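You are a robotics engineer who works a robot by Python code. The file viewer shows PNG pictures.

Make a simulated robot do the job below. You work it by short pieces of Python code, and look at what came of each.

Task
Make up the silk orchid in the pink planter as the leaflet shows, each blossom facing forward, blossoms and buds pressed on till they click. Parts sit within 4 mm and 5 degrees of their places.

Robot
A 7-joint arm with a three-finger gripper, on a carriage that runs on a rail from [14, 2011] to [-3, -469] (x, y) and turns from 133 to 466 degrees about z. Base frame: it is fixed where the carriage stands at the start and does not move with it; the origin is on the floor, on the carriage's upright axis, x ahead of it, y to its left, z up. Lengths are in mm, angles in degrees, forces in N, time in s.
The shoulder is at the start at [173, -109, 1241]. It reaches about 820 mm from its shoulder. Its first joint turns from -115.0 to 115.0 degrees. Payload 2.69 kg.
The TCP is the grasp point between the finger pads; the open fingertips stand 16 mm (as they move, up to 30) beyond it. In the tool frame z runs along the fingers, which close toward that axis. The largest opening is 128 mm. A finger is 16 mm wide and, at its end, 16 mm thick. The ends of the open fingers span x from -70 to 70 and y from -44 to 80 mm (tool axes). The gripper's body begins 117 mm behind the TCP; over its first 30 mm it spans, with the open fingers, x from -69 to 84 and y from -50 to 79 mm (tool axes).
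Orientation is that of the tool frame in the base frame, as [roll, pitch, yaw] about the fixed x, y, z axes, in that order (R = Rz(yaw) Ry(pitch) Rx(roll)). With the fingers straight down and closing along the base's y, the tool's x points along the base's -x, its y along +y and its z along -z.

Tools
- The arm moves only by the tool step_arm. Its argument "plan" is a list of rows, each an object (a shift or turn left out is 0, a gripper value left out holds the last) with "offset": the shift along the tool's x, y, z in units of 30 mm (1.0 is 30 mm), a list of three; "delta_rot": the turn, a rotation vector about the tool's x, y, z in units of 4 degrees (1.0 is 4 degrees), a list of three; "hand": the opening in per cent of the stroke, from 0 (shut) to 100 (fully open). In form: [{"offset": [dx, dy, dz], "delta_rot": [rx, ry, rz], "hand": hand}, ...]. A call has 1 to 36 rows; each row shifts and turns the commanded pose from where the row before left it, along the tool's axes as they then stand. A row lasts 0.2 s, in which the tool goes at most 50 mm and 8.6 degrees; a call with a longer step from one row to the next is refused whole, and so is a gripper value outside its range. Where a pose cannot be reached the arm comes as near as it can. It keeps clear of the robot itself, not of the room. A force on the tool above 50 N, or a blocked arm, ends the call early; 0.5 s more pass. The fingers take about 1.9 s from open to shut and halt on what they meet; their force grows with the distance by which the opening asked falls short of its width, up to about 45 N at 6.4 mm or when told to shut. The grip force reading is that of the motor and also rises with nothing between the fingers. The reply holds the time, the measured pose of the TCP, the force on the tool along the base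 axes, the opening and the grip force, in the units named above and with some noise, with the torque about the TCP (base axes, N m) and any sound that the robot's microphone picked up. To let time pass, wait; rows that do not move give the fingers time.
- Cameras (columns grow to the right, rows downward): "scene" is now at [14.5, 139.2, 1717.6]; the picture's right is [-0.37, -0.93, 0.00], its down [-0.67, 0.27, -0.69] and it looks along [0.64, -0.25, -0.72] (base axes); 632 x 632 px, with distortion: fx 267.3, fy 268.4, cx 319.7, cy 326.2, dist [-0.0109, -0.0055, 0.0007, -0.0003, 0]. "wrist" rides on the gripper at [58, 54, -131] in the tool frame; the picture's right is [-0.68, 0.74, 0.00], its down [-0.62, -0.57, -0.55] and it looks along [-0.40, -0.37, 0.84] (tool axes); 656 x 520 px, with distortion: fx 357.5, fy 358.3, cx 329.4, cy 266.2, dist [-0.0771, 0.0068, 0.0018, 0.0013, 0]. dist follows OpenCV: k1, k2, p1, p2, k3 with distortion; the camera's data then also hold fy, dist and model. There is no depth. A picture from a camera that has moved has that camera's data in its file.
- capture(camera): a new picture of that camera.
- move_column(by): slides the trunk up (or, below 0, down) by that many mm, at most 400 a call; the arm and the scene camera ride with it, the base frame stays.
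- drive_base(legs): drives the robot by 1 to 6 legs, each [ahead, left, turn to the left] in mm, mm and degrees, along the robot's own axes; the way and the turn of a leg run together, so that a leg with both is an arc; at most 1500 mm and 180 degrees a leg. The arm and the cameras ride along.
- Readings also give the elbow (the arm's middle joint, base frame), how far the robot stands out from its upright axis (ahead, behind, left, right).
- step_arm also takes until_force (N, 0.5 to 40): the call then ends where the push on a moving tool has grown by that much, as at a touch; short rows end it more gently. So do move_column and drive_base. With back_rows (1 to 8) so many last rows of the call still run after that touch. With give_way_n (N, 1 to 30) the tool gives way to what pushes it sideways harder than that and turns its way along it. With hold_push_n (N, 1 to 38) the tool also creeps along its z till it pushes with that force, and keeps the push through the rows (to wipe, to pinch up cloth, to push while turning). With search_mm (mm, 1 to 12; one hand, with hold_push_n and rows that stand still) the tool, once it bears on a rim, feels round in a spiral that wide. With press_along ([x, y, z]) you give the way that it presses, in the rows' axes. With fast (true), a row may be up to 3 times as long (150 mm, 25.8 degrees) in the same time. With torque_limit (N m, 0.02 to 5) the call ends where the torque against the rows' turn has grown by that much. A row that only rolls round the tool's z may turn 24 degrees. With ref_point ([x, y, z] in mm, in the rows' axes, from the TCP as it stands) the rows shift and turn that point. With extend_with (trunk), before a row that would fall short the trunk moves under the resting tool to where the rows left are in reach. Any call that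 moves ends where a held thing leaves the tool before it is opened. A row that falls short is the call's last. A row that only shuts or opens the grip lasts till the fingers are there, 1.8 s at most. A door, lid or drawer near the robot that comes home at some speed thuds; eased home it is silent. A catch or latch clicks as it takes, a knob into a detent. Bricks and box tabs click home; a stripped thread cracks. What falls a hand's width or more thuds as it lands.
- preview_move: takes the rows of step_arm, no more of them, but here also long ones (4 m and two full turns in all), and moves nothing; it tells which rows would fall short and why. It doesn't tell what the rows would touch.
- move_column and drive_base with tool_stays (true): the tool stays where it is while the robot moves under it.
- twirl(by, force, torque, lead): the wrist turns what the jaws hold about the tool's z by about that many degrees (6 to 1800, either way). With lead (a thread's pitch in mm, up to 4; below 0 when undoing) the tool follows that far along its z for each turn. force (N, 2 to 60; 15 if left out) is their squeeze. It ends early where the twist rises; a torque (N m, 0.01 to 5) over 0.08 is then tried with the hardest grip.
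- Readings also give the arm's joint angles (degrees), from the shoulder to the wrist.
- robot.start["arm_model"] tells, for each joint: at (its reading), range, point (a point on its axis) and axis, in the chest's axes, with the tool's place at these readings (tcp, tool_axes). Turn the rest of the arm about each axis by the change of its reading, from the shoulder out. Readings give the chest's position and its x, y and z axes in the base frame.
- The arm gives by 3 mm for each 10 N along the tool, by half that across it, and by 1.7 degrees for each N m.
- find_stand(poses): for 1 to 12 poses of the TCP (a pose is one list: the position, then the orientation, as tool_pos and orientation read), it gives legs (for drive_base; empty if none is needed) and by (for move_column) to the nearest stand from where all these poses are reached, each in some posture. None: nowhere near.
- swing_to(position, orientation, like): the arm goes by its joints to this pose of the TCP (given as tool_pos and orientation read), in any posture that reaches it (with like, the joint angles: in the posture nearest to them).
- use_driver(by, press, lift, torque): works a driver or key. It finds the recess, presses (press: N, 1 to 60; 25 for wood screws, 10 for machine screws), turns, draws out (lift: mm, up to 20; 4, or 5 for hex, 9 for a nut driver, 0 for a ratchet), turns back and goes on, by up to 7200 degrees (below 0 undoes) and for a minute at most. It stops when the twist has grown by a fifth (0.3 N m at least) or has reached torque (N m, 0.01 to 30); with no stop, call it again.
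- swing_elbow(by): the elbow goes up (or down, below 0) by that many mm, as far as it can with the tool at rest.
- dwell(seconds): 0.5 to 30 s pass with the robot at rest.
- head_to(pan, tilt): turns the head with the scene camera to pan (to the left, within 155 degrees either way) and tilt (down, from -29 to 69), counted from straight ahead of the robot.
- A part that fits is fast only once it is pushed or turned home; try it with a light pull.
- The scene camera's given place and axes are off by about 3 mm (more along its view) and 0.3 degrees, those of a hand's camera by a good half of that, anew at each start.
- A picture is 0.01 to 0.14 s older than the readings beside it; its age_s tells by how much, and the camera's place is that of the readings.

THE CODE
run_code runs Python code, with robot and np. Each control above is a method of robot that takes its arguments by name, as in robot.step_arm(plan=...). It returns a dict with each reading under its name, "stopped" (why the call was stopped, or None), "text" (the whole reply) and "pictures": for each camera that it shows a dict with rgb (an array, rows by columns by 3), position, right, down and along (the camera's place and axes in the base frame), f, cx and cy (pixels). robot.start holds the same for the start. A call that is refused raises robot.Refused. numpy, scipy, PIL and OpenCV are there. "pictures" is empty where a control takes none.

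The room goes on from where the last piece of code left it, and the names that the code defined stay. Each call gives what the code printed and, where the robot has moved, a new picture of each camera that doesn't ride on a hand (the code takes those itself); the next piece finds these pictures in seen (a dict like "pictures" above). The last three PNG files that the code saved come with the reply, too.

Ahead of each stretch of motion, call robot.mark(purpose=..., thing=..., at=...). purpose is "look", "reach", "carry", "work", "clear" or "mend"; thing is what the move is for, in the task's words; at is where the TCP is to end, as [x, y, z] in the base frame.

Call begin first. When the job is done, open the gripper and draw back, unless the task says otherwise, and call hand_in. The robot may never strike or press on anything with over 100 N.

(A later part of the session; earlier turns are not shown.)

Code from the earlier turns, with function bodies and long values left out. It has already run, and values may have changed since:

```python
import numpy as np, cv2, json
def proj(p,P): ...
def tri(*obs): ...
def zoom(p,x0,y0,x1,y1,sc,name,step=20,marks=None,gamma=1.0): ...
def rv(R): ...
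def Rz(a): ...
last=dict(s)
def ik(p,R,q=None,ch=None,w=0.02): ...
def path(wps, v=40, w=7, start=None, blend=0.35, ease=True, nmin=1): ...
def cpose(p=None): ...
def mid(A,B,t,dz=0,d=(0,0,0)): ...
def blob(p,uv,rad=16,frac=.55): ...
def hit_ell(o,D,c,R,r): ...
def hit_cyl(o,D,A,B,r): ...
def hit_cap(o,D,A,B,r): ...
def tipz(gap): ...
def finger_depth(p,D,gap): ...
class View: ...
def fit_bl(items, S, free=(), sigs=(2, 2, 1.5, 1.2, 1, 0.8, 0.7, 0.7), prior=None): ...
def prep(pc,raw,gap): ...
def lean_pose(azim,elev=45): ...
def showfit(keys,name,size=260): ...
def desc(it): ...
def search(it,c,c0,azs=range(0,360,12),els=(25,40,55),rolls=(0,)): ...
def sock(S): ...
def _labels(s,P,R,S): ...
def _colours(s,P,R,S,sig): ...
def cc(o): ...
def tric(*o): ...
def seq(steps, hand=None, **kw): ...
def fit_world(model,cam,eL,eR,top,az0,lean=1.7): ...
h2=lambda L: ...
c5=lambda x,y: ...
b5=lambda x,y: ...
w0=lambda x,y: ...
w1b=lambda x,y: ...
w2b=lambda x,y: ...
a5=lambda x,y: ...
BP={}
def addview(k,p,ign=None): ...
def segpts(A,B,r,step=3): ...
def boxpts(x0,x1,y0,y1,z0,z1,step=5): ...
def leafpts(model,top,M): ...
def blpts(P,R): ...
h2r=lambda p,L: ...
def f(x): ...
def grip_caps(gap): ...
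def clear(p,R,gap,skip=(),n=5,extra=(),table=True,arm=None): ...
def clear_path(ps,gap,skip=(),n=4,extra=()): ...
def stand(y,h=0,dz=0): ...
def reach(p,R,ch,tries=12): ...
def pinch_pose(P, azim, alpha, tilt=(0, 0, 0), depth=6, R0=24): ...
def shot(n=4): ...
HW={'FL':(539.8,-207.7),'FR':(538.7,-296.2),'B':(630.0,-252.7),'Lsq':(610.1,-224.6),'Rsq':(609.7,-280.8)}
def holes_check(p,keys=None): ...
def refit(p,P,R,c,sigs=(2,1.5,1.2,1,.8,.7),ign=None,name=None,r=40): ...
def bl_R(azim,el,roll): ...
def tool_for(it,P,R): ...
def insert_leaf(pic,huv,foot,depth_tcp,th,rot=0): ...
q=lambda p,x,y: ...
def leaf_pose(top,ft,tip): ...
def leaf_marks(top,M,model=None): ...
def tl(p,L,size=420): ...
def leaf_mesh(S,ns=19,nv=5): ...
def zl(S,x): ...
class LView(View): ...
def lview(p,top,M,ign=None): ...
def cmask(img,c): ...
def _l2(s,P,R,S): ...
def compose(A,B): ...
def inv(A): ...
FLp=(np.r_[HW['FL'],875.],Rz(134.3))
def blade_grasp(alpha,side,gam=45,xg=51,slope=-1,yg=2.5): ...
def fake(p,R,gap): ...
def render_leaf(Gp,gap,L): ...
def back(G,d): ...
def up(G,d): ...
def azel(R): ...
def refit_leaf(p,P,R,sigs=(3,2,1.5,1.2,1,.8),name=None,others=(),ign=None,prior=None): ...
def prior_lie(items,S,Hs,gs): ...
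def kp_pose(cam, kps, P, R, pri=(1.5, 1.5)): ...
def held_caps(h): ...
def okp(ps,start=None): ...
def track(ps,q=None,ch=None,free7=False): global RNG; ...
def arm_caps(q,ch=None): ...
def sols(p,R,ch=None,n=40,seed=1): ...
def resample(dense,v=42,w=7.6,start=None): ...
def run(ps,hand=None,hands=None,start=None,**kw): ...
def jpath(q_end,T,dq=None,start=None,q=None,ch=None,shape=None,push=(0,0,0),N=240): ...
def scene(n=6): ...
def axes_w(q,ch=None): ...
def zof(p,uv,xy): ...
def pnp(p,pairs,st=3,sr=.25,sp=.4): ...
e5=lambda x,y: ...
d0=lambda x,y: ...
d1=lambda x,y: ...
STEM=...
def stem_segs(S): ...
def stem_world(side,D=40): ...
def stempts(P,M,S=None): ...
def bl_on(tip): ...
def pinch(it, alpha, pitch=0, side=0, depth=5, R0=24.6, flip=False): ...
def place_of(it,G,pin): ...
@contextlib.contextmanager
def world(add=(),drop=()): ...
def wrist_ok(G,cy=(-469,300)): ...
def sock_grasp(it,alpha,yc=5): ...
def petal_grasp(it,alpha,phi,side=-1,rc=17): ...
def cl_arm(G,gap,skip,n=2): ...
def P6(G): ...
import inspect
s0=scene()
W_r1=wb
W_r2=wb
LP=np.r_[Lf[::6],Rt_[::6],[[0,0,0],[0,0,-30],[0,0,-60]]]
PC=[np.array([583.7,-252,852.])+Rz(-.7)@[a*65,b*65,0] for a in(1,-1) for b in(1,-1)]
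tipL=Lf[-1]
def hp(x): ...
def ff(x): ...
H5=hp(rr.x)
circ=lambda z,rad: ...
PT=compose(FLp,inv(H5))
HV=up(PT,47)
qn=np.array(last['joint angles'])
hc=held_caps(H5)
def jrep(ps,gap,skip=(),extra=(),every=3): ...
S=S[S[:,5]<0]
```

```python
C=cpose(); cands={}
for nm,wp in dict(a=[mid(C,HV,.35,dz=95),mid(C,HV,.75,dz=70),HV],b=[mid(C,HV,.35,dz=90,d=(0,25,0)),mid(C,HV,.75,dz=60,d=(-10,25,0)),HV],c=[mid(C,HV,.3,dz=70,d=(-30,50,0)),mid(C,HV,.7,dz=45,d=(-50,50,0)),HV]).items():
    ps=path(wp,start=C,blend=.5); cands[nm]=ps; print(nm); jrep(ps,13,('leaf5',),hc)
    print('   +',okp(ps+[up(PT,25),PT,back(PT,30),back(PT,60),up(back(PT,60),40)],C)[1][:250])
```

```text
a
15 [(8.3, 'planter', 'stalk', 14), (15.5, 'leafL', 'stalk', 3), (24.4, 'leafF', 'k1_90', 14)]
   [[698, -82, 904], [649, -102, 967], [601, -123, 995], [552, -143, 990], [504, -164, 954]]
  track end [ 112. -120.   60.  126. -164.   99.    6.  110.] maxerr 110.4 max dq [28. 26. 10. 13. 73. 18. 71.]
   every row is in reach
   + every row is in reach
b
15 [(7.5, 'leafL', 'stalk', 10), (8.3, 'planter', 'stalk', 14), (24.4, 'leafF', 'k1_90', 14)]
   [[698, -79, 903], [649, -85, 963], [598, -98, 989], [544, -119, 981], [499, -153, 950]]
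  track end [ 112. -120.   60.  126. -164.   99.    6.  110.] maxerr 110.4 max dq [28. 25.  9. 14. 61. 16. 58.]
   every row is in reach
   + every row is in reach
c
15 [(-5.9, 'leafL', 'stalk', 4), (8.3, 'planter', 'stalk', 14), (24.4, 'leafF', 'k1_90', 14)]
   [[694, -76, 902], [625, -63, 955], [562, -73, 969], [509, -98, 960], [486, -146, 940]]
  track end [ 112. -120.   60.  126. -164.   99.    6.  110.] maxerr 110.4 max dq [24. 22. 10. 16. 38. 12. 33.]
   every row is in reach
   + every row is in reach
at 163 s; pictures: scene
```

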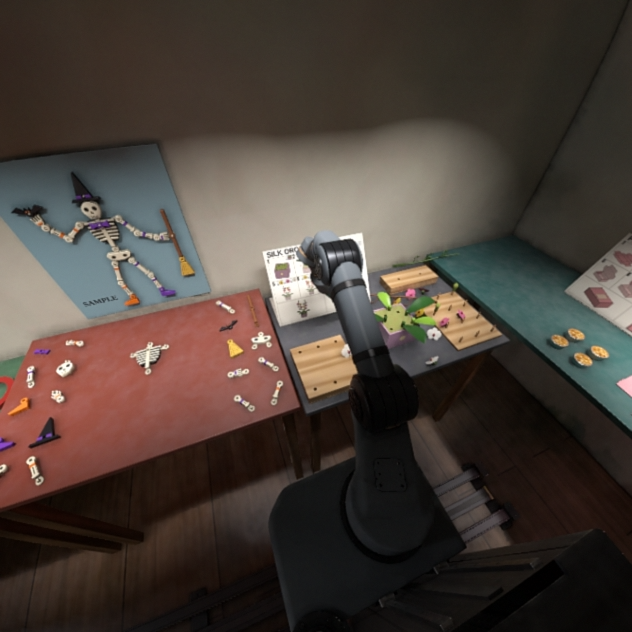

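```python
HV2=up(PT,50)
ps=path([mid(C,HV2,.25,dz=100),mid(C,HV2,.75,dz=85),HV2],start=C,blend=.5,w=6); jrep(ps,13,('leaf5',),hc)
ok,tx=okp(ps+[up(PT,25),PT,back(PT,30),back(PT,60)],C); cl=clear_path(ps[:-3],13,skip=('leaf5',),extra=hc,n=2); print(ok,cl)
if ok and cl[0][0]>22:
    r=run(ps); wb=shot(); zoom(wb,150,60,600,400,3,'a.png',marks=proj(wb,np.r_[[[*HW['FL'],850.3]],np.array([[0,0,0],[0,0,-60]])@compose(wb['tool'],H5)[1].T+compose(wb['tool'],H5)[0]]))
```

```text
17 [(11.3, 'planter', 'stalk', 16), (22.3, 'leafL', 'stalk', 14), (26.1, 'leafF', 'k1_90', 16)]
   [[699, -81, 906], [656, -99, 981], [614, -117, 1003], [571, -135, 1005], [529, -153, 991], [487, -171, 940]]
  track end [ 112. -119.   59.  127. -164.   98.    6.  110.] maxerr 110.2 max dq [27. 27. 10. 12. 70. 17. 69.]
   every row is in reach
True [(24.3, 'leafL', 'stalk', 2), (32.8, 'planter', 'stalk', 0)]
t 167.2 pos [478.2, -173.4, 930.6] ori [-89.2, -54.4, -96.6] F [-0.5, 0.6, 0.9] T [0.02, 0.02, -0.02] gap 12.7 gf 34.7 
 q [17.5, 75.5, 72.7, 127.7, -50.5, -111.8, -128.3] chest [2.2, 137.1, 1107.0]  
  >> joints allow a turn about the tool's z of: [310.0, -80.0]
 cam-err [-0.6   0.58  0.87] [-0.06 -0.06  0.04]
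at 167 s; pictures: scene, a.png
```

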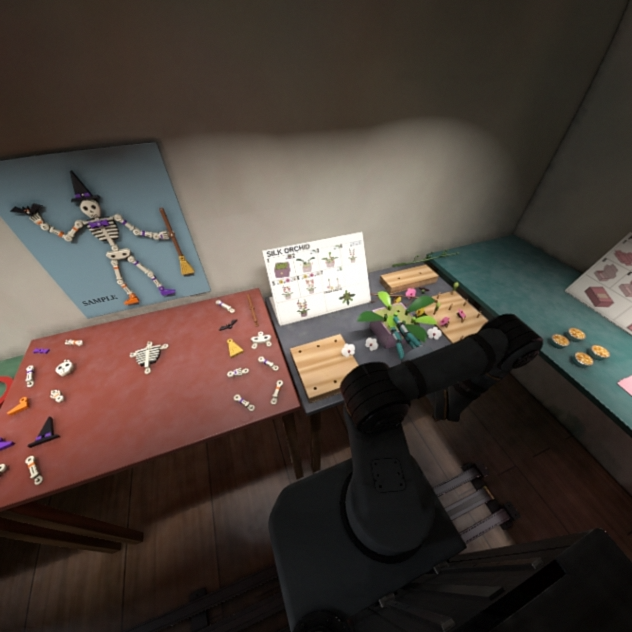

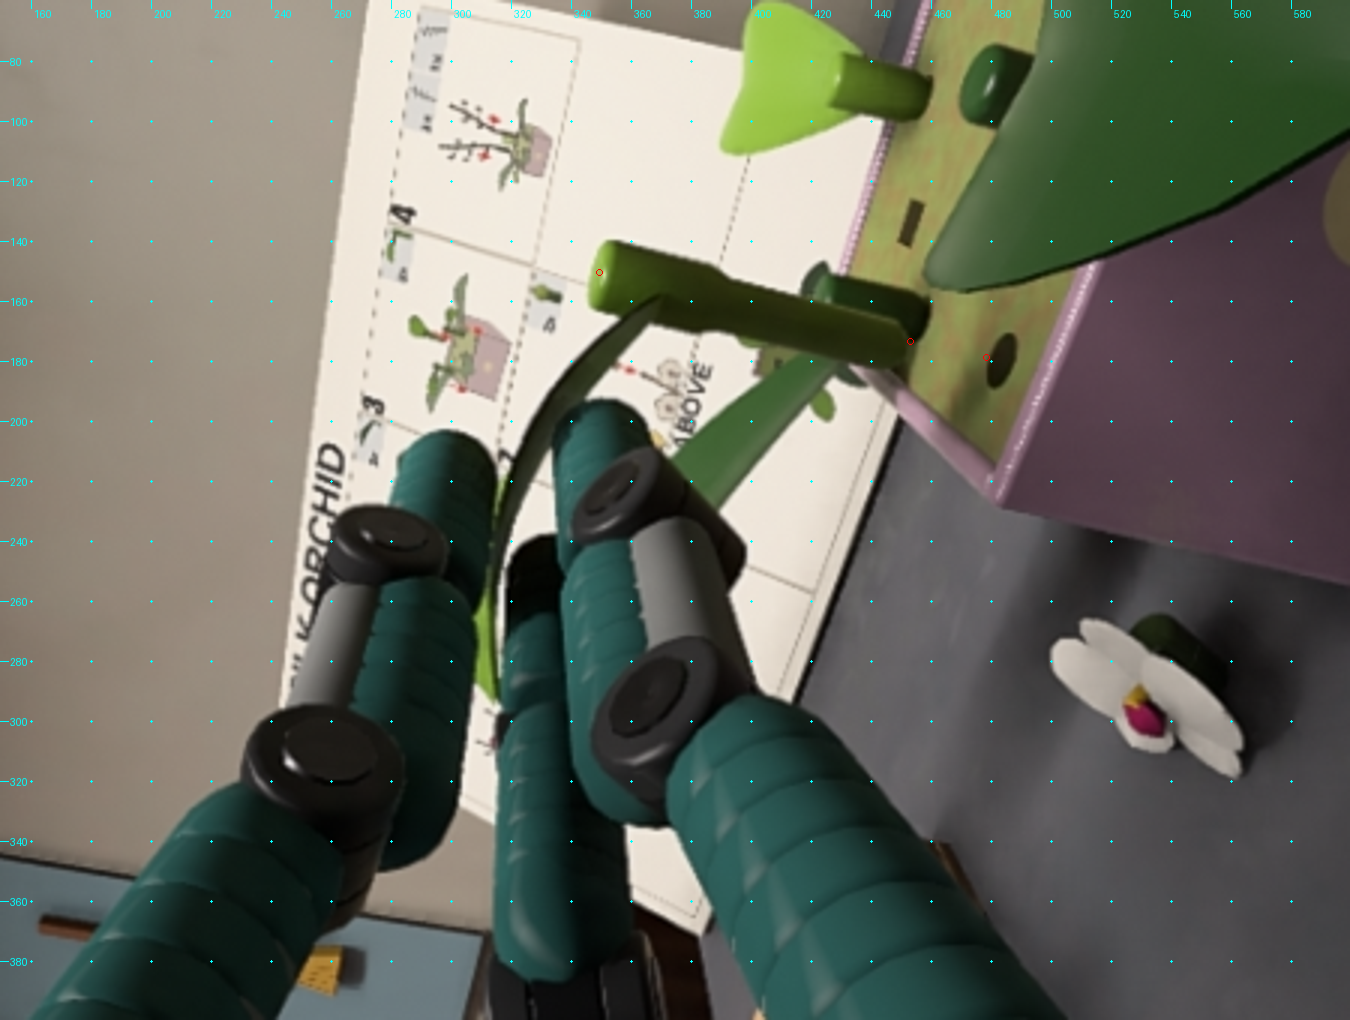

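```python
zoom(wb,410,50,540,250,6,'a.png',step=10,gamma=.7,marks=proj(wb,np.r_[[[*HW['FL'],850.3],[*HW['Lsq'],850.3],[*HW['B'],874.8],[538.7,-251.6,874.5]],PC]))
print(PC)
s1=scene(); c=proj(s1,[540,-207,870]); zoom(s1,c[0]-30,c[1]-30,c[0]+30,c[1]+30,16,'b.png',step=10,gamma=.8,marks=proj(s1,np.r_[[[*HW['FL'],850.3],[*HW['Lsq'],850.3]],np.array([[0,0,0],[0,0,-60]])@compose(wb['tool'],H5)[1].T+compose(wb['tool'],H5)[0]]))
```

```text
[array([ 649.49, -187.8 ,  852.  ]), array([ 647.9 , -317.79,  852.  ]), array([ 519.5 , -186.21,  852.  ]), array([ 517.91, -316.2 ,  852.  ])]
at 167 s; pictures: a.png, b.png
```

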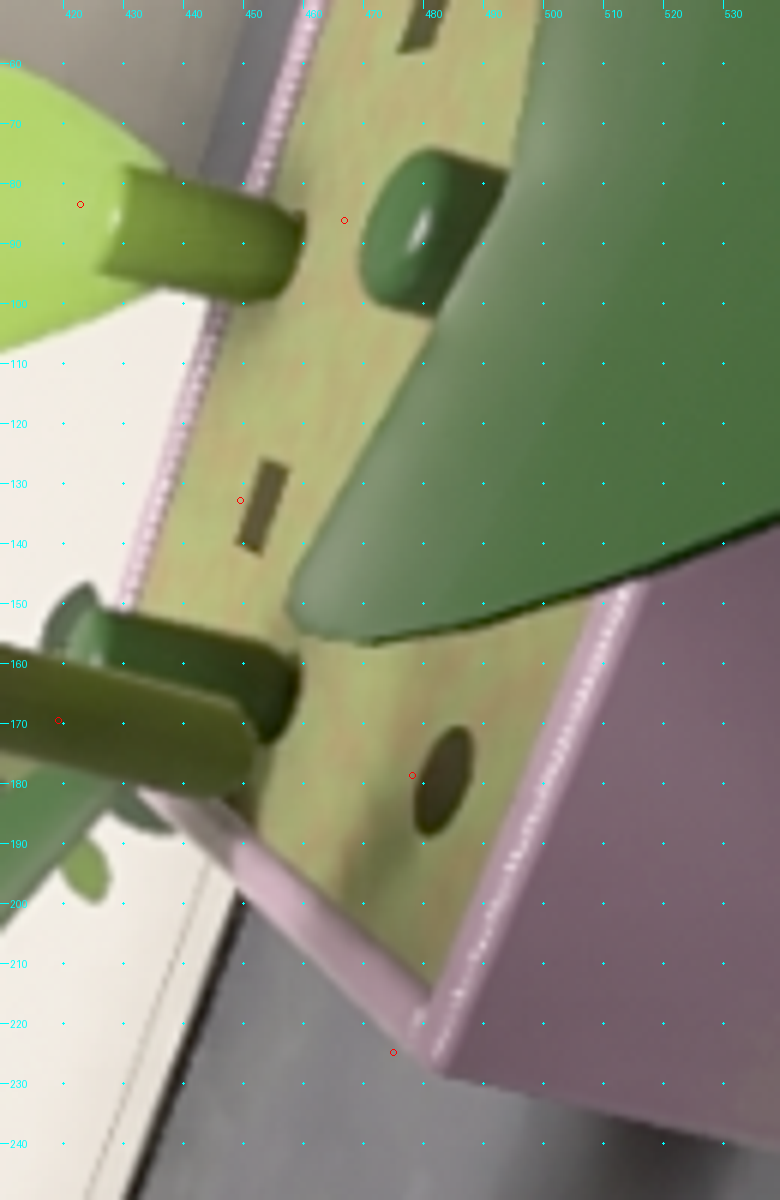

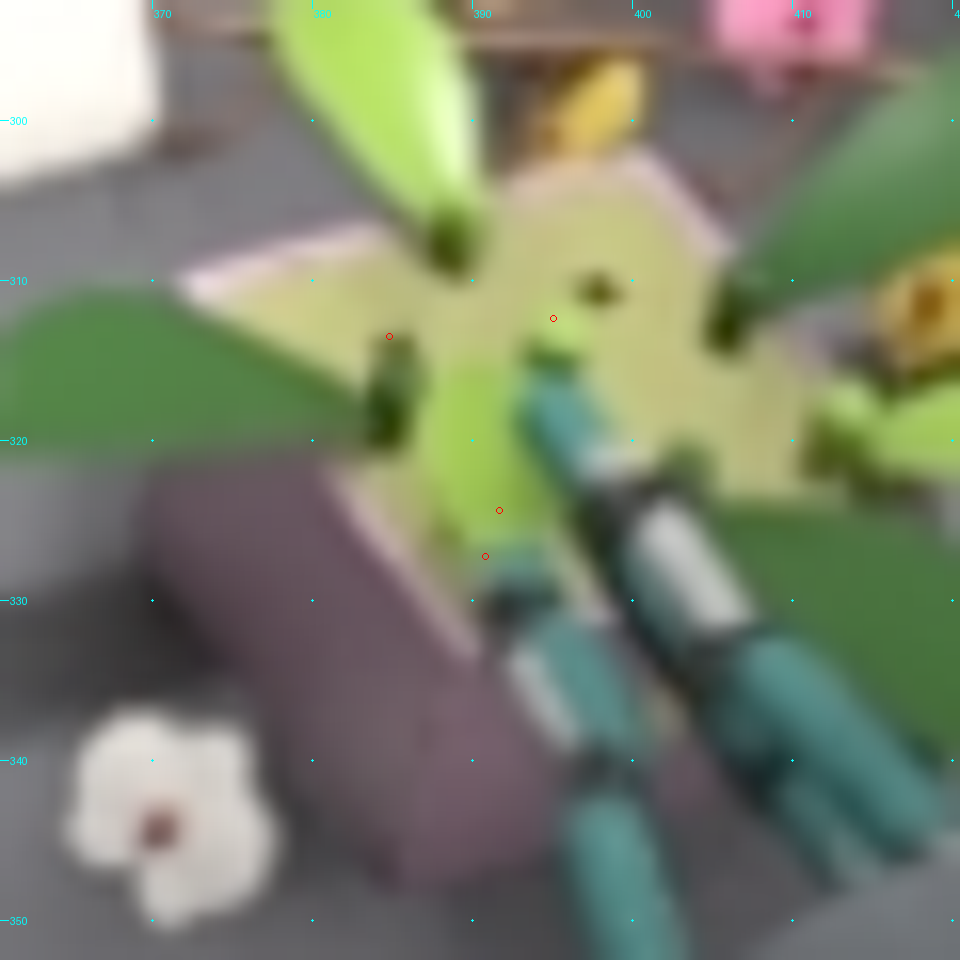

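```python
b_,n_=blob(wb,(481,51),rad=11); print(b_,n_)
pairs=[([*HW['FL'],850.3],(483.3,179.5)),([*HW['Lsq'],850.3],(453.1,134.0)),([*HW['Rsq'],850.3],b_),(PC[2]+[.7,-.7,-.7],(482,227)),([*HW['B'],874.],(427.5,85.5))]
wp=pnp(wb,pairs,st=4,sr=.3)
Pw,Rw=compose(wp['tool'],H5); foot=Pw-Rw[:,2]*60; print('top',Pw,'foot',foot,'axis',Rw[:,2],'blade az',np.degrees(np.arctan2(Rw[1,0],Rw[0,0])))
```

```text
[481.47  49.48] 99
pnp [ 3.53  0.36  1.43  0.08 -0.05 -0.11] res px [ 0.2  1.3  0.3  0.2 -0.   0.1 -0.2 -0.6 -0.3 -0.9] sd [1.14 1.28 1.19]
top [ 542.84 -207.09  927.62] foot [ 542.96 -207.07  867.62] axis [-0. -0.  1.] blade az 134.23348138803433
at 167 s; pictures: none, as the robot has not moved
```

```python
seq([(-3.2,-.3,-5),(0,0,-6),(0,0,-3.5)],until_force=3)
wb=shot(); 
Pw,Rw=compose(wb['tool'],H5)
zoom(wb,410,90,520,240,8,'a.png',step=10,gamma=.7)
```

```text
t 168.2 pos [476.3, -175.4, 916.6] ori [-89.3, -54.3, -96.5] F [0.2, -0.5, -0.2] T [-0.01, 0.01, 0.02] gap 12.7 gf 34.3 
 q [18.0, 75.6, 75.7, 125.5, -51.3, -111.5, -129.2] chest [2.2, 136.9, 1107.0]  
  >> joints allow a turn about the tool's z of: [310.0, -80.0]
at 168 s; pictures: scene, a.png
```

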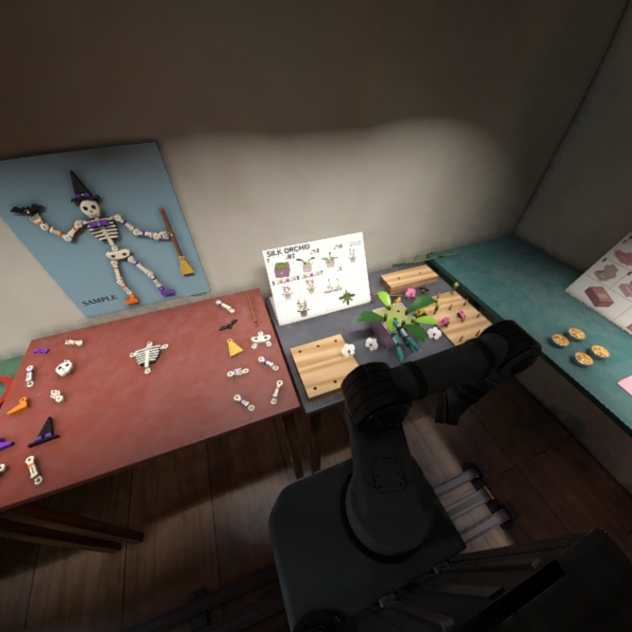

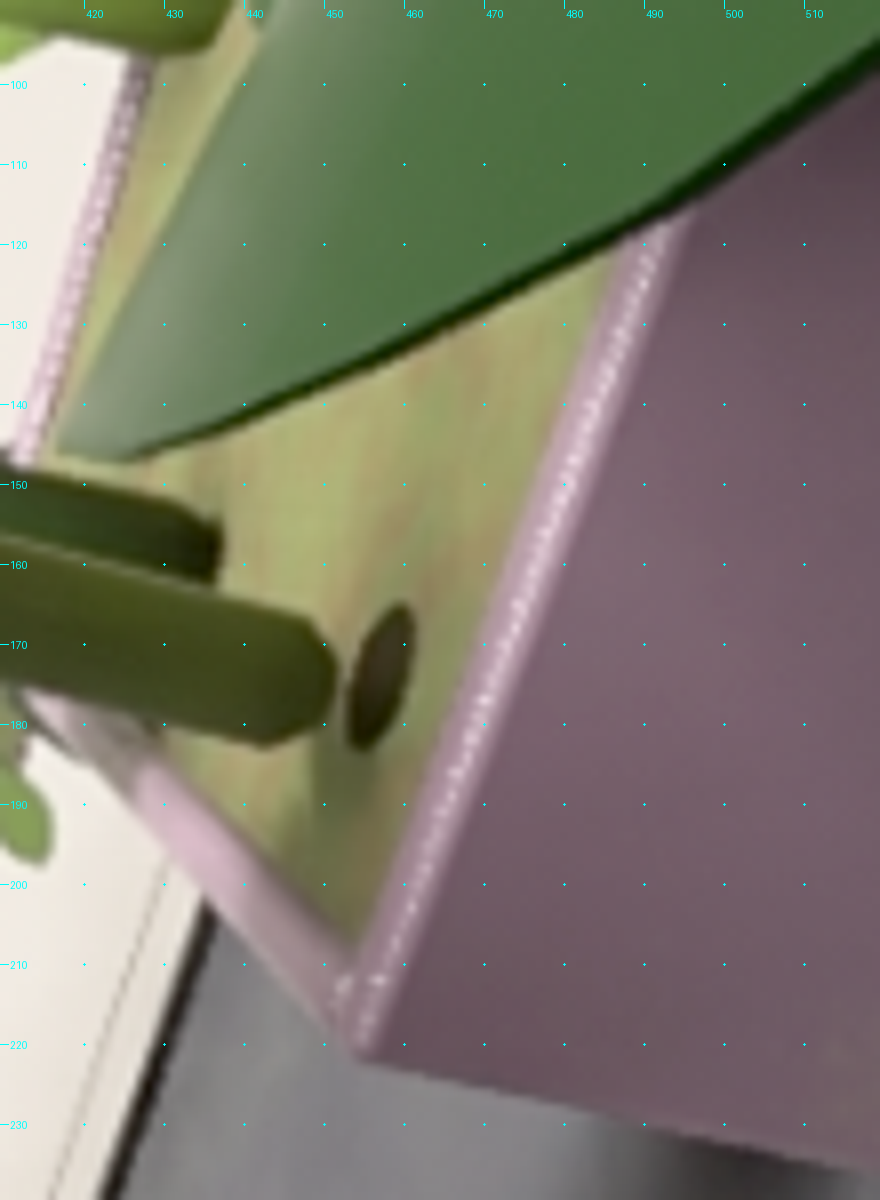

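```python
z0=cpose()[0][2]
seq([(-.5,.3,-1.5),(0,0,-2),(0,0,-2.5)]+[(0,0,-4.5)]*6+[(0,0,-2)]*2+[(0,0,-1.5)]*4,until_force=5)
print('went',z0-cpose()[0][2])
wb=shot(); zoom(wb,280,60,520,320,4,'a.png',step=10,gamma=.7)
```

```text
t 169.8 pos [475.6, -175.4, 908.4] ori [-88.9, -54.7, -97.2] F [1.5, -1.7, -0.2] T [-0.08, -0.12, 0.02] gap 12.7 gf 35.4 
 q [17.8, 75.8, 77.6, 124.1, -50.9, -112.0, -129.9] chest [2.4, 136.7, 1106.9] STOP stopped in row 5: the force on the tool changed by as much as was asked; the commanded pose now lies on the row's line, as far along as the tool got
  >> joints allow a turn about the tool's z of: [310.0, -80.0]
  >> stopped in row 5: the force on the tool changed by as much as was asked; the commanded pose now lies on the row's line, as far along as the tool got
went 9.96043557990788
at 170 s; pictures: scene, a.png
```

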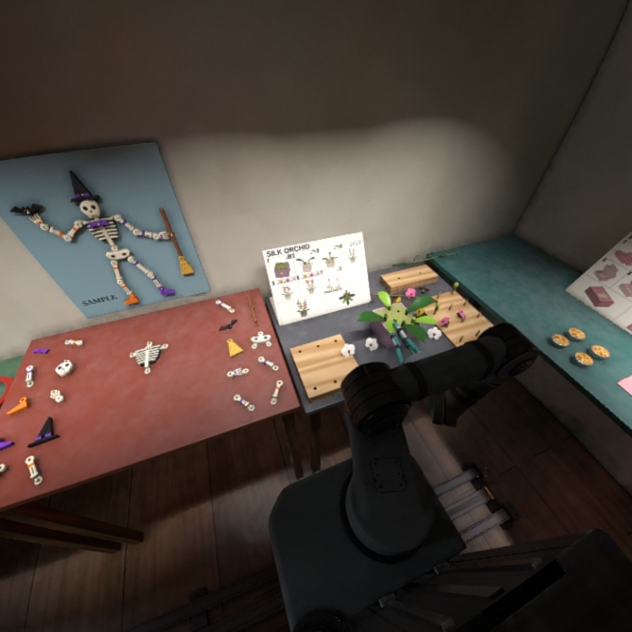

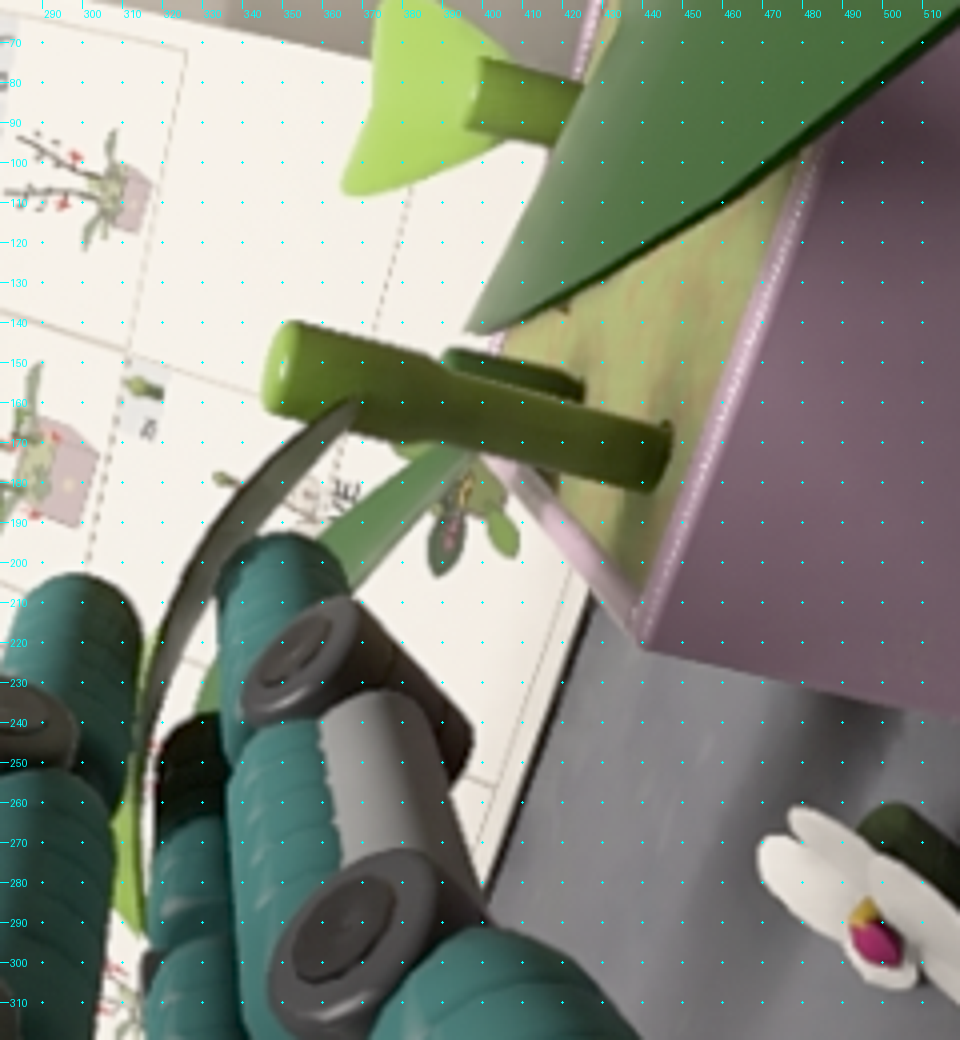

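```python
seq([(1.2,-1.2,0),(0,0,-2),(0,0,-3)]+[(0,0,-4)]*5+[(0,0,-1.5)]*6,until_force=6)
print('went',z0-cpose()[0][2])
wb=shot(); zoom(wb,280,60,520,320,4,'a.png',step=10,gamma=.7)
```

```text
t 171.8 pos [478.0, -174.6, 895.5] ori [-88.9, -54.6, -96.9] F [0.1, -0.9, 1.3] T [-0.13, -0.04, -0.03] gap 12.7 gf 34.2 
 q [18.1, 75.2, 80.1, 121.5, -50.8, -111.9, -129.6] chest [2.1, 136.9, 1106.9] STOP stopped in row 7: the force on the tool changed by as much as was asked; the commanded pose now lies on the row's line, as far along as the tool got
  >> joints allow a turn about the tool's z of: [310.0, -80.0]
  >> stopped in row 7: the force on the tool changed by as much as was asked; the commanded pose now lies on the row's line, as far along as the tool got
went 22.01377320065228
at 172 s; pictures: scene, a.png
```

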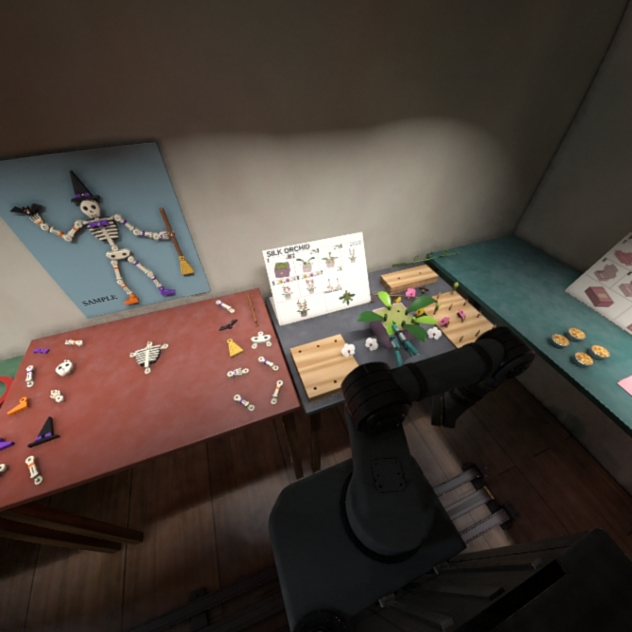

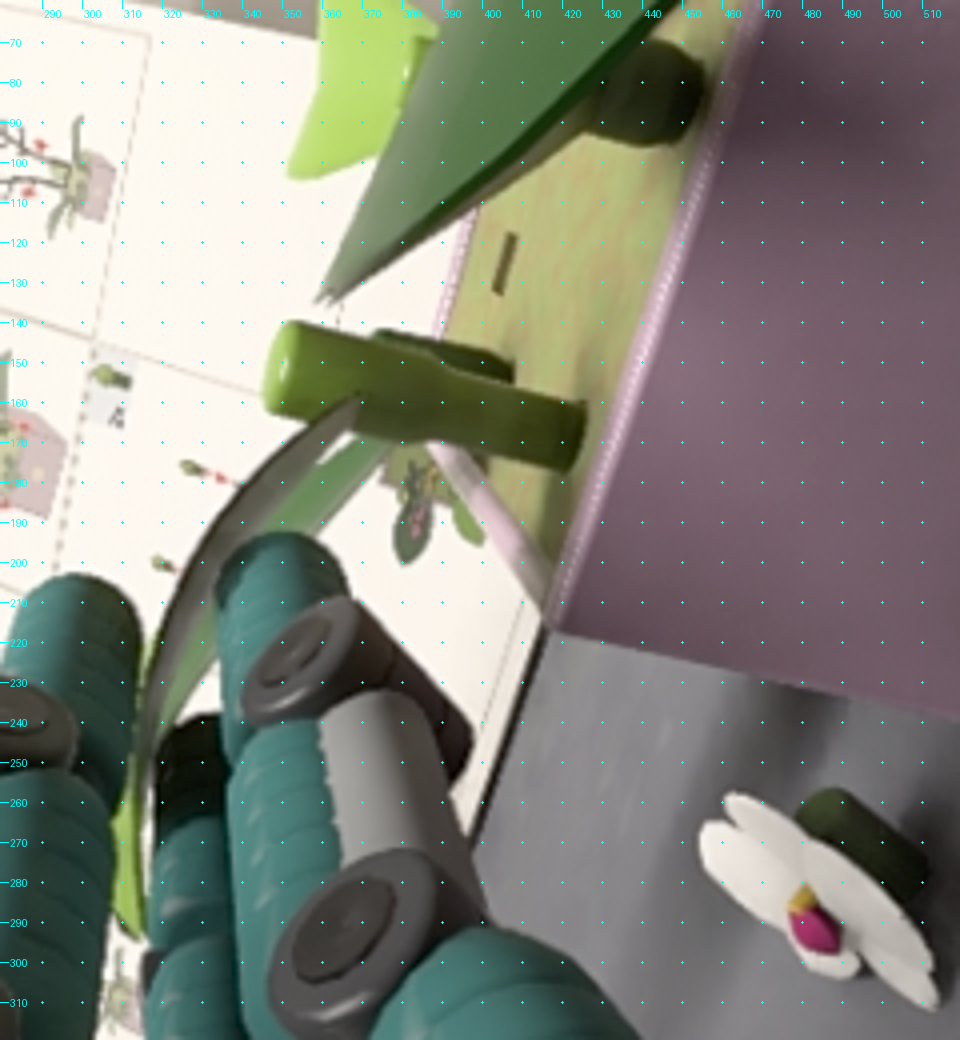

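```python
Pw,Rw=compose(wb['tool'],H5); print(Pw,Rw[:,2])
for z_,rad in[(0,6.3)]:
    zoom(wb,335,125,435,195,11,'a.png',step=10,gamma=.7,marks=proj(wb,np.r_[circ(0,6.3),circ(-22,6.8),circ(-42,5.4)]@Rw.T+Pw))
print(wb['position'],last['force'],last['ft_torque'])
```

```text
[ 538.65 -209.47  890.51] [-0.    0.01  1.  ]
[ 339.21 -238.21  909.9 ] [0.1, -0.9, 1.3] [-0.13, -0.04, -0.03]
at 172 s; pictures: a.png
```

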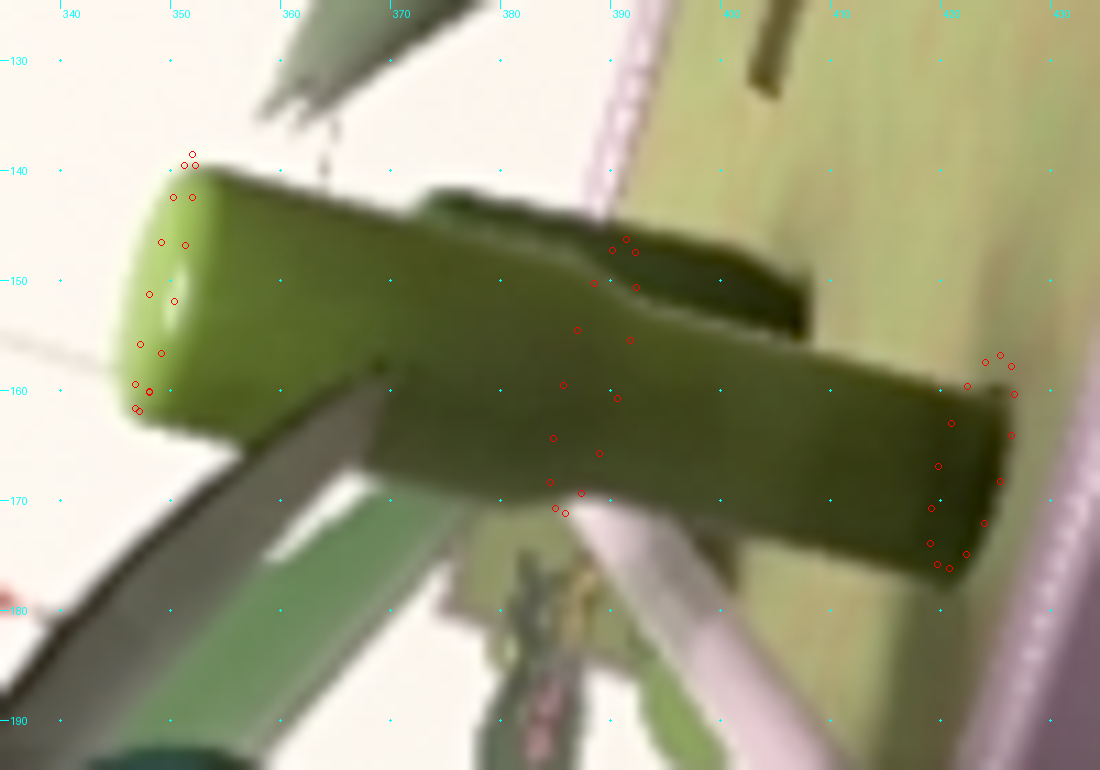

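```python
seq([{'d':(1.4,-.3,-.5),'r':(0,1.5,0)},(0,0,-2.5)]+[(0,0,-3)]*3+[(0,0,-1.5)]*8,until_force=7)
print('went',z0-cpose()[0][2])
wb=shot(); zoom(wb,280,60,520,320,4,'a.png',step=10,gamma=.7)
```

```text
t 173.4 pos [478.9, -174.8, 890.8] ori [-91.5, -54.7, -94.8] F [0.0, 0.1, 2.1] T [-0.13, -0.06, -0.03] gap 12.7 gf 34.5 
 q [17.7, 75.3, 79.8, 121.5, -50.9, -110.2, -130.4] chest [1.9, 137.0, 1106.9] STOP stopped in row 6: the force on the tool changed by as much as was asked; the commanded pose now lies on the row's line, as far along as the tool got
  >> joints allow a turn about the tool's z of: [310.0, -80.0]
  >> stopped in row 6: the force on the tool changed by as much as was asked; the commanded pose now lies on the row's line, as far along as the tool got
went 27.445347433776988
at 173 s; pictures: scene, a.png
```

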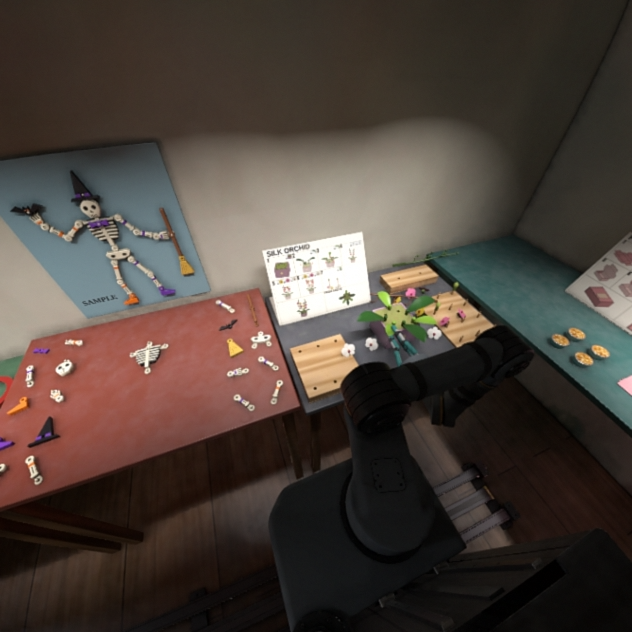

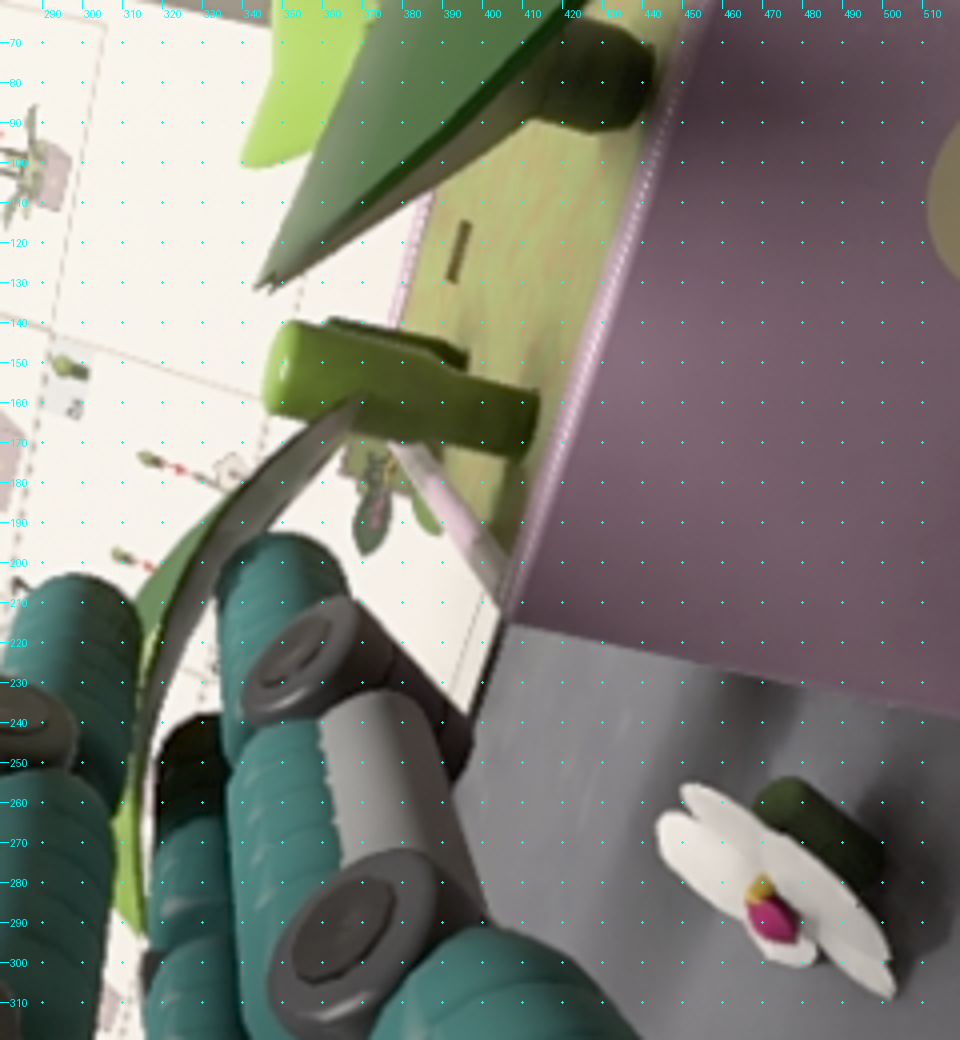

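```python
w_=np.array([-1.75,1.75,0]); sh=np.cross(np.radians(w_),[-61,33,50])
seq([{'d':sh+[0,0,-1.],'r':w_}]+[(0,0,-2.5)]*3+[(0,0,-1.5)]*7,until_force=7)
print('went',z0-cpose()[0][2])
wb=shot(); zoom(wb,280,60,520,320,4,'a.png',step=10,gamma=.7)
```

```text
t 176.1 pos [481.1, -174.2, 877.8] ori [-94.0, -56.7, -92.6] F [-0.8, -0.1, 1.6] T [-0.08, -0.07, 0.01] gap 12.7 gf 34.6 
 q [17.0, 75.6, 80.8, 120.3, -51.0, -108.5, -133.1] chest [1.8, 137.1, 1106.9] STOP stopped in row 11: the force on the tool changed by as much as was asked; the commanded pose now lies on the row's line, as far along as the tool got
  >> joints allow a turn about the tool's z of: [310.0, -70.0]
  >> stopped in row 11: the force on the tool changed by as much as was asked; the commanded pose now lies on the row's line, as far along as the tool got
went 39.40378104299248
at 176 s; pictures: scene, a.png
```

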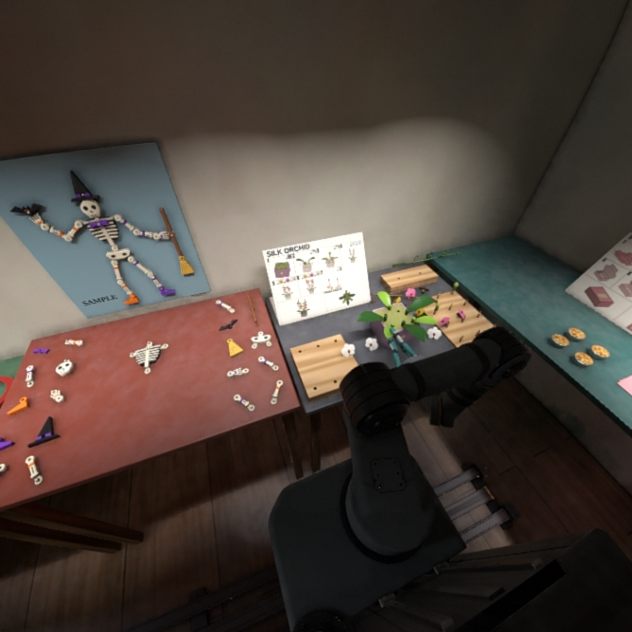

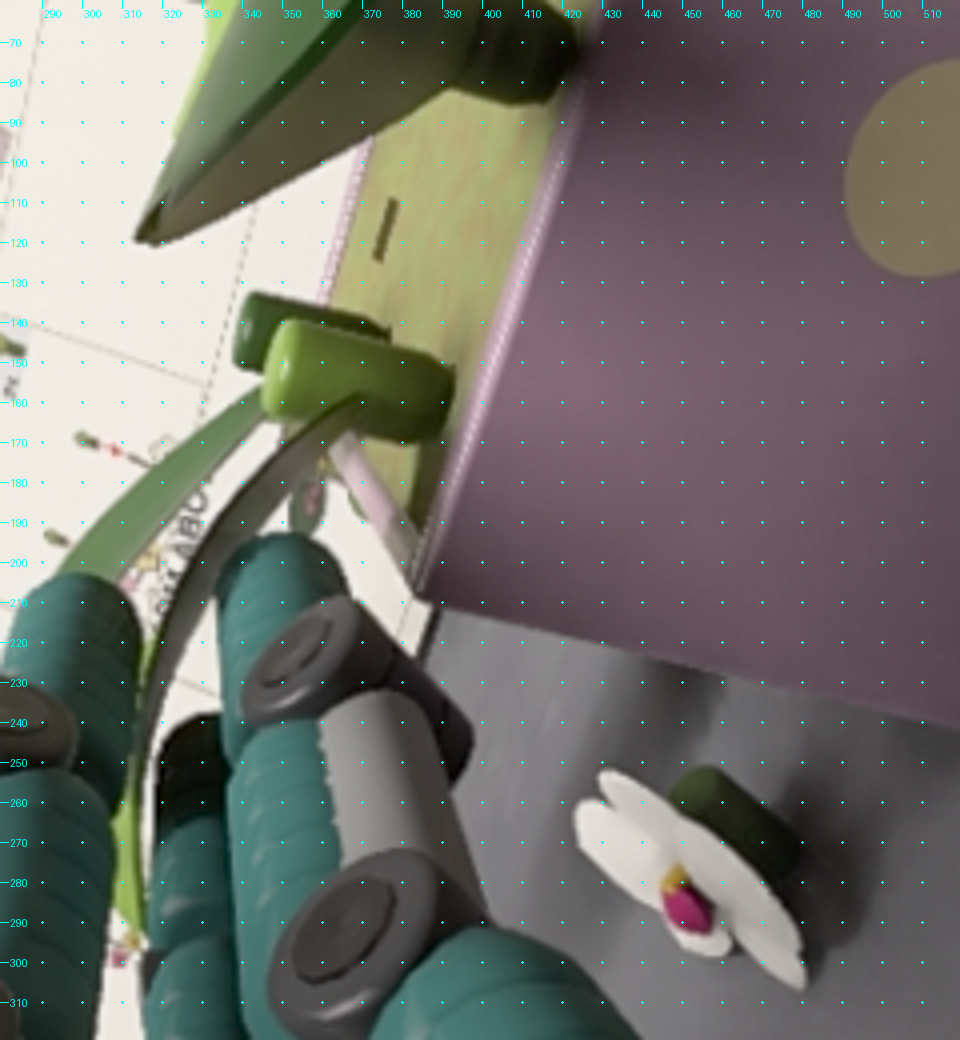

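```python
s1=scene(10); c=proj(s1,[520,-190,870]); pts=LP@FLp[1].T+FLp[0]
zoom(s1,c[0]-30,c[1]-30,c[0]+30,c[1]+30,16,'b.png',step=10,gamma=.8,marks=proj(s1,np.r_[[[*HW['Rsq'],850.3],[*HW['Lsq'],850.3]],PC,pts]))
pairs=[([*HW['FL'],851],(389.5,160)),([*HW['Lsq'],850.3],(375.8,116.8)),(PC[2]+[.7,-.7,-.7],(385,208.5)),([*HW['FL'],874.5],(349,151.5))]
wp=pnp(wb,pairs,st=4,sr=.3)
for da in(-5,0,5):
    R_=Rz(da)@FLp[1]; print(da,proj(wp,R_@tipL+FLp[0]))
zoom(wp,290,130,400,310,6,'a.png',step=10,gamma=.7,marks=proj(wp,pts))
```

```text
pnp [ 3.48 -0.79  3.62  0.16  0.39  0.13] res px [ 0.1  1.5  0.3  0.2  0.  -0.3 -0.7 -0.3] sd [1.84 1.15 1.4 ]
-5 [311.58 299.69]
0 [314.14 297.63]
5 [317.1  294.01]
at 176 s; pictures: b.png, a.png
```

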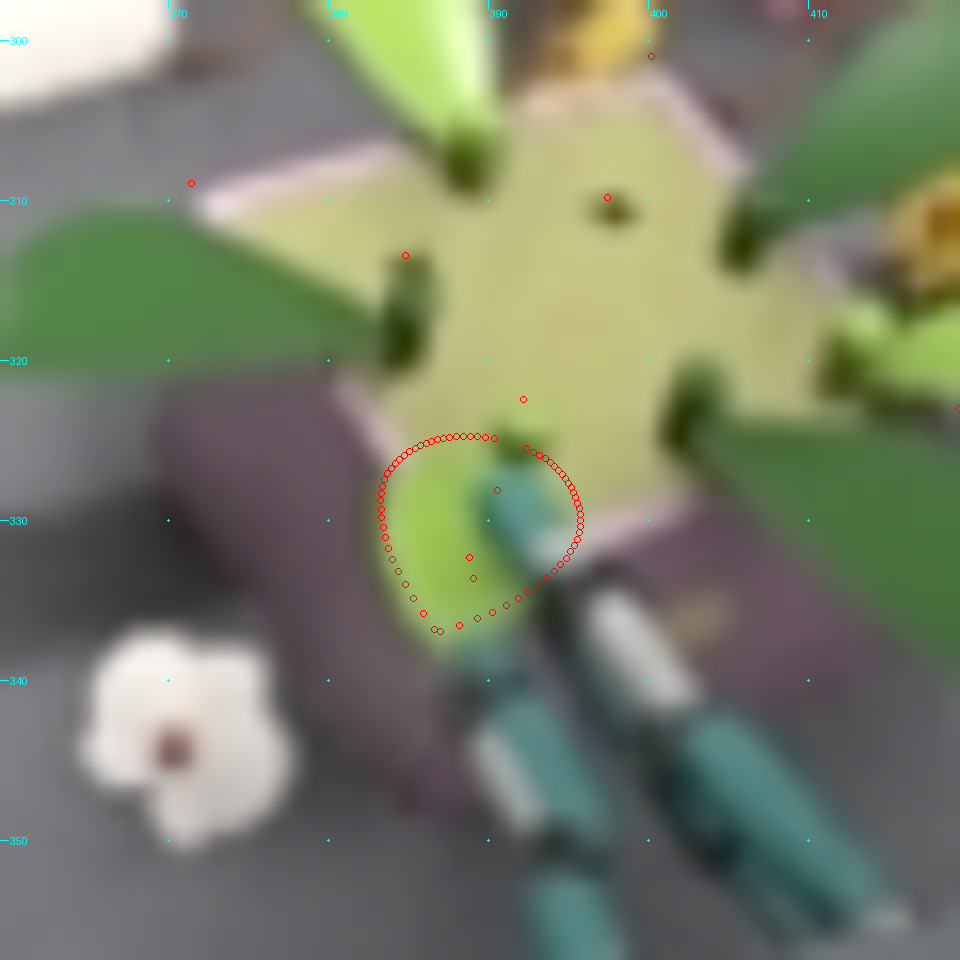

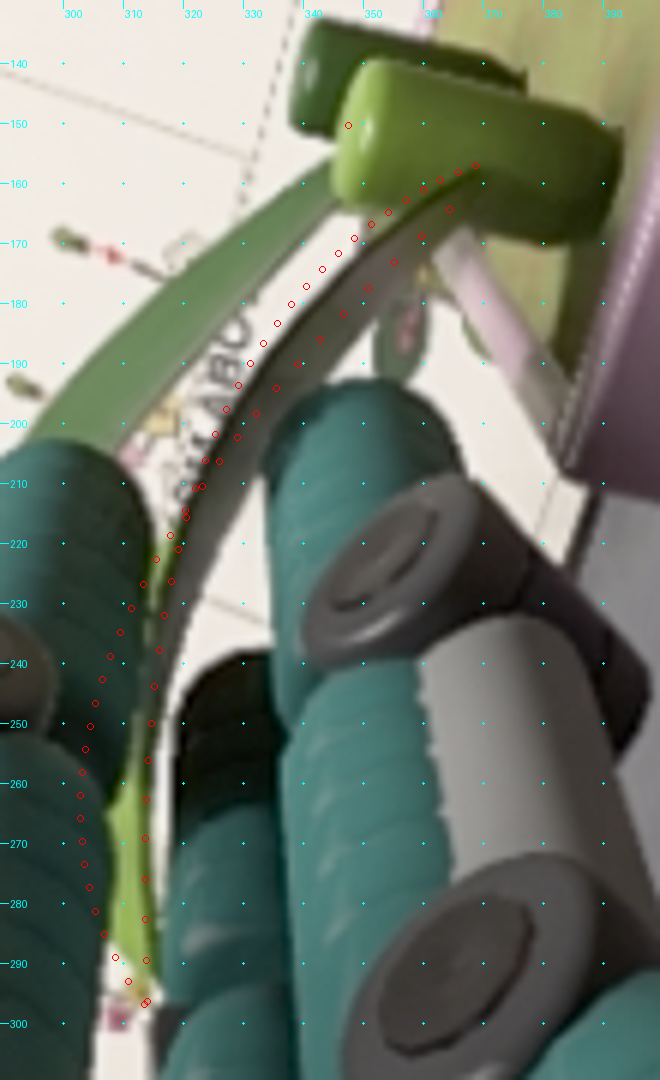

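```python
a=zoom(W_r1,0,0,130,130,8,None,step=10,gamma=.7)
a.save('a.png')
zoom(s0,300,250,410,320,11,'b.png',step=10,gamma=.7)
zoom(W_r2,150,0,430,170,4.6,'c.png',step=10,gamma=.8)
print(BP); print(STEM)
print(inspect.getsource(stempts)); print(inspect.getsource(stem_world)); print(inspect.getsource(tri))
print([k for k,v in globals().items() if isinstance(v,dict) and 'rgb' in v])
```

```text
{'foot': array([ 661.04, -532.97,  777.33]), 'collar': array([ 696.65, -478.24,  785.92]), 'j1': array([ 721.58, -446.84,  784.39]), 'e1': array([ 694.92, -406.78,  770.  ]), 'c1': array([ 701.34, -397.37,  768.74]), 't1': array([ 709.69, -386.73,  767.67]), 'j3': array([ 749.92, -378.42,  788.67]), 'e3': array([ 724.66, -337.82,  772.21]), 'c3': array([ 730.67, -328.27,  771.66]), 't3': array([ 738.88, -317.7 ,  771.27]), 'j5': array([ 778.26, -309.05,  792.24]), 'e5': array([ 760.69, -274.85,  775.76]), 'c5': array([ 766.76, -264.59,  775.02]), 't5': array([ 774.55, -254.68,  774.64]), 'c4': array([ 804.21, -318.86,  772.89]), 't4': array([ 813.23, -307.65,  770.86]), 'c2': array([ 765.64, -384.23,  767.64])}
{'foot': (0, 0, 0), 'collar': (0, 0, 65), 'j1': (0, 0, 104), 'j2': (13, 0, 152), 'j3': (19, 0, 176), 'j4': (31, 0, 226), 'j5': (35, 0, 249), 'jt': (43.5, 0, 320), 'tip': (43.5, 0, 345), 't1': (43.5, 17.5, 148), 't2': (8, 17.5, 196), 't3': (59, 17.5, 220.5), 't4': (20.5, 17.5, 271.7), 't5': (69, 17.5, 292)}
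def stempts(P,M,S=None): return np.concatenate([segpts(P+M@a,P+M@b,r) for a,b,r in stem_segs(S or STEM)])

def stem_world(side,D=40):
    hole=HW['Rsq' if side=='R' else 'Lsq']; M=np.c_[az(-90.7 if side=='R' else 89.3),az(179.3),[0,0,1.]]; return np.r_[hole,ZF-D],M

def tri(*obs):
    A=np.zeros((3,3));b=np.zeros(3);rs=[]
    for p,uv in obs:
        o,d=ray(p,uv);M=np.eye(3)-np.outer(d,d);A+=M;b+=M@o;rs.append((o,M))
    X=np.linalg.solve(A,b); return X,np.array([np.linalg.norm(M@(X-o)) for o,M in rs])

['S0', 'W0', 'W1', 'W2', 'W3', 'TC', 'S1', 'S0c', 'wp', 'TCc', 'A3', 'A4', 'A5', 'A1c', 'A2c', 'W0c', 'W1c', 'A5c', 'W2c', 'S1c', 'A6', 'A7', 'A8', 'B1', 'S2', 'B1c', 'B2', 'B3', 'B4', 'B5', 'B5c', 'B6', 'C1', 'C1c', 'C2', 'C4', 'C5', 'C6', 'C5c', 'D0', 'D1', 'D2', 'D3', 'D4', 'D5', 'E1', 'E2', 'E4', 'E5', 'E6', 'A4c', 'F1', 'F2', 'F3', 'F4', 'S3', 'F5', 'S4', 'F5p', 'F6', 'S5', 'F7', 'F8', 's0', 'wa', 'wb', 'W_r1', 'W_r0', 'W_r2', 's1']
at 176 s; pictures: a.png, b.png, c.png
```

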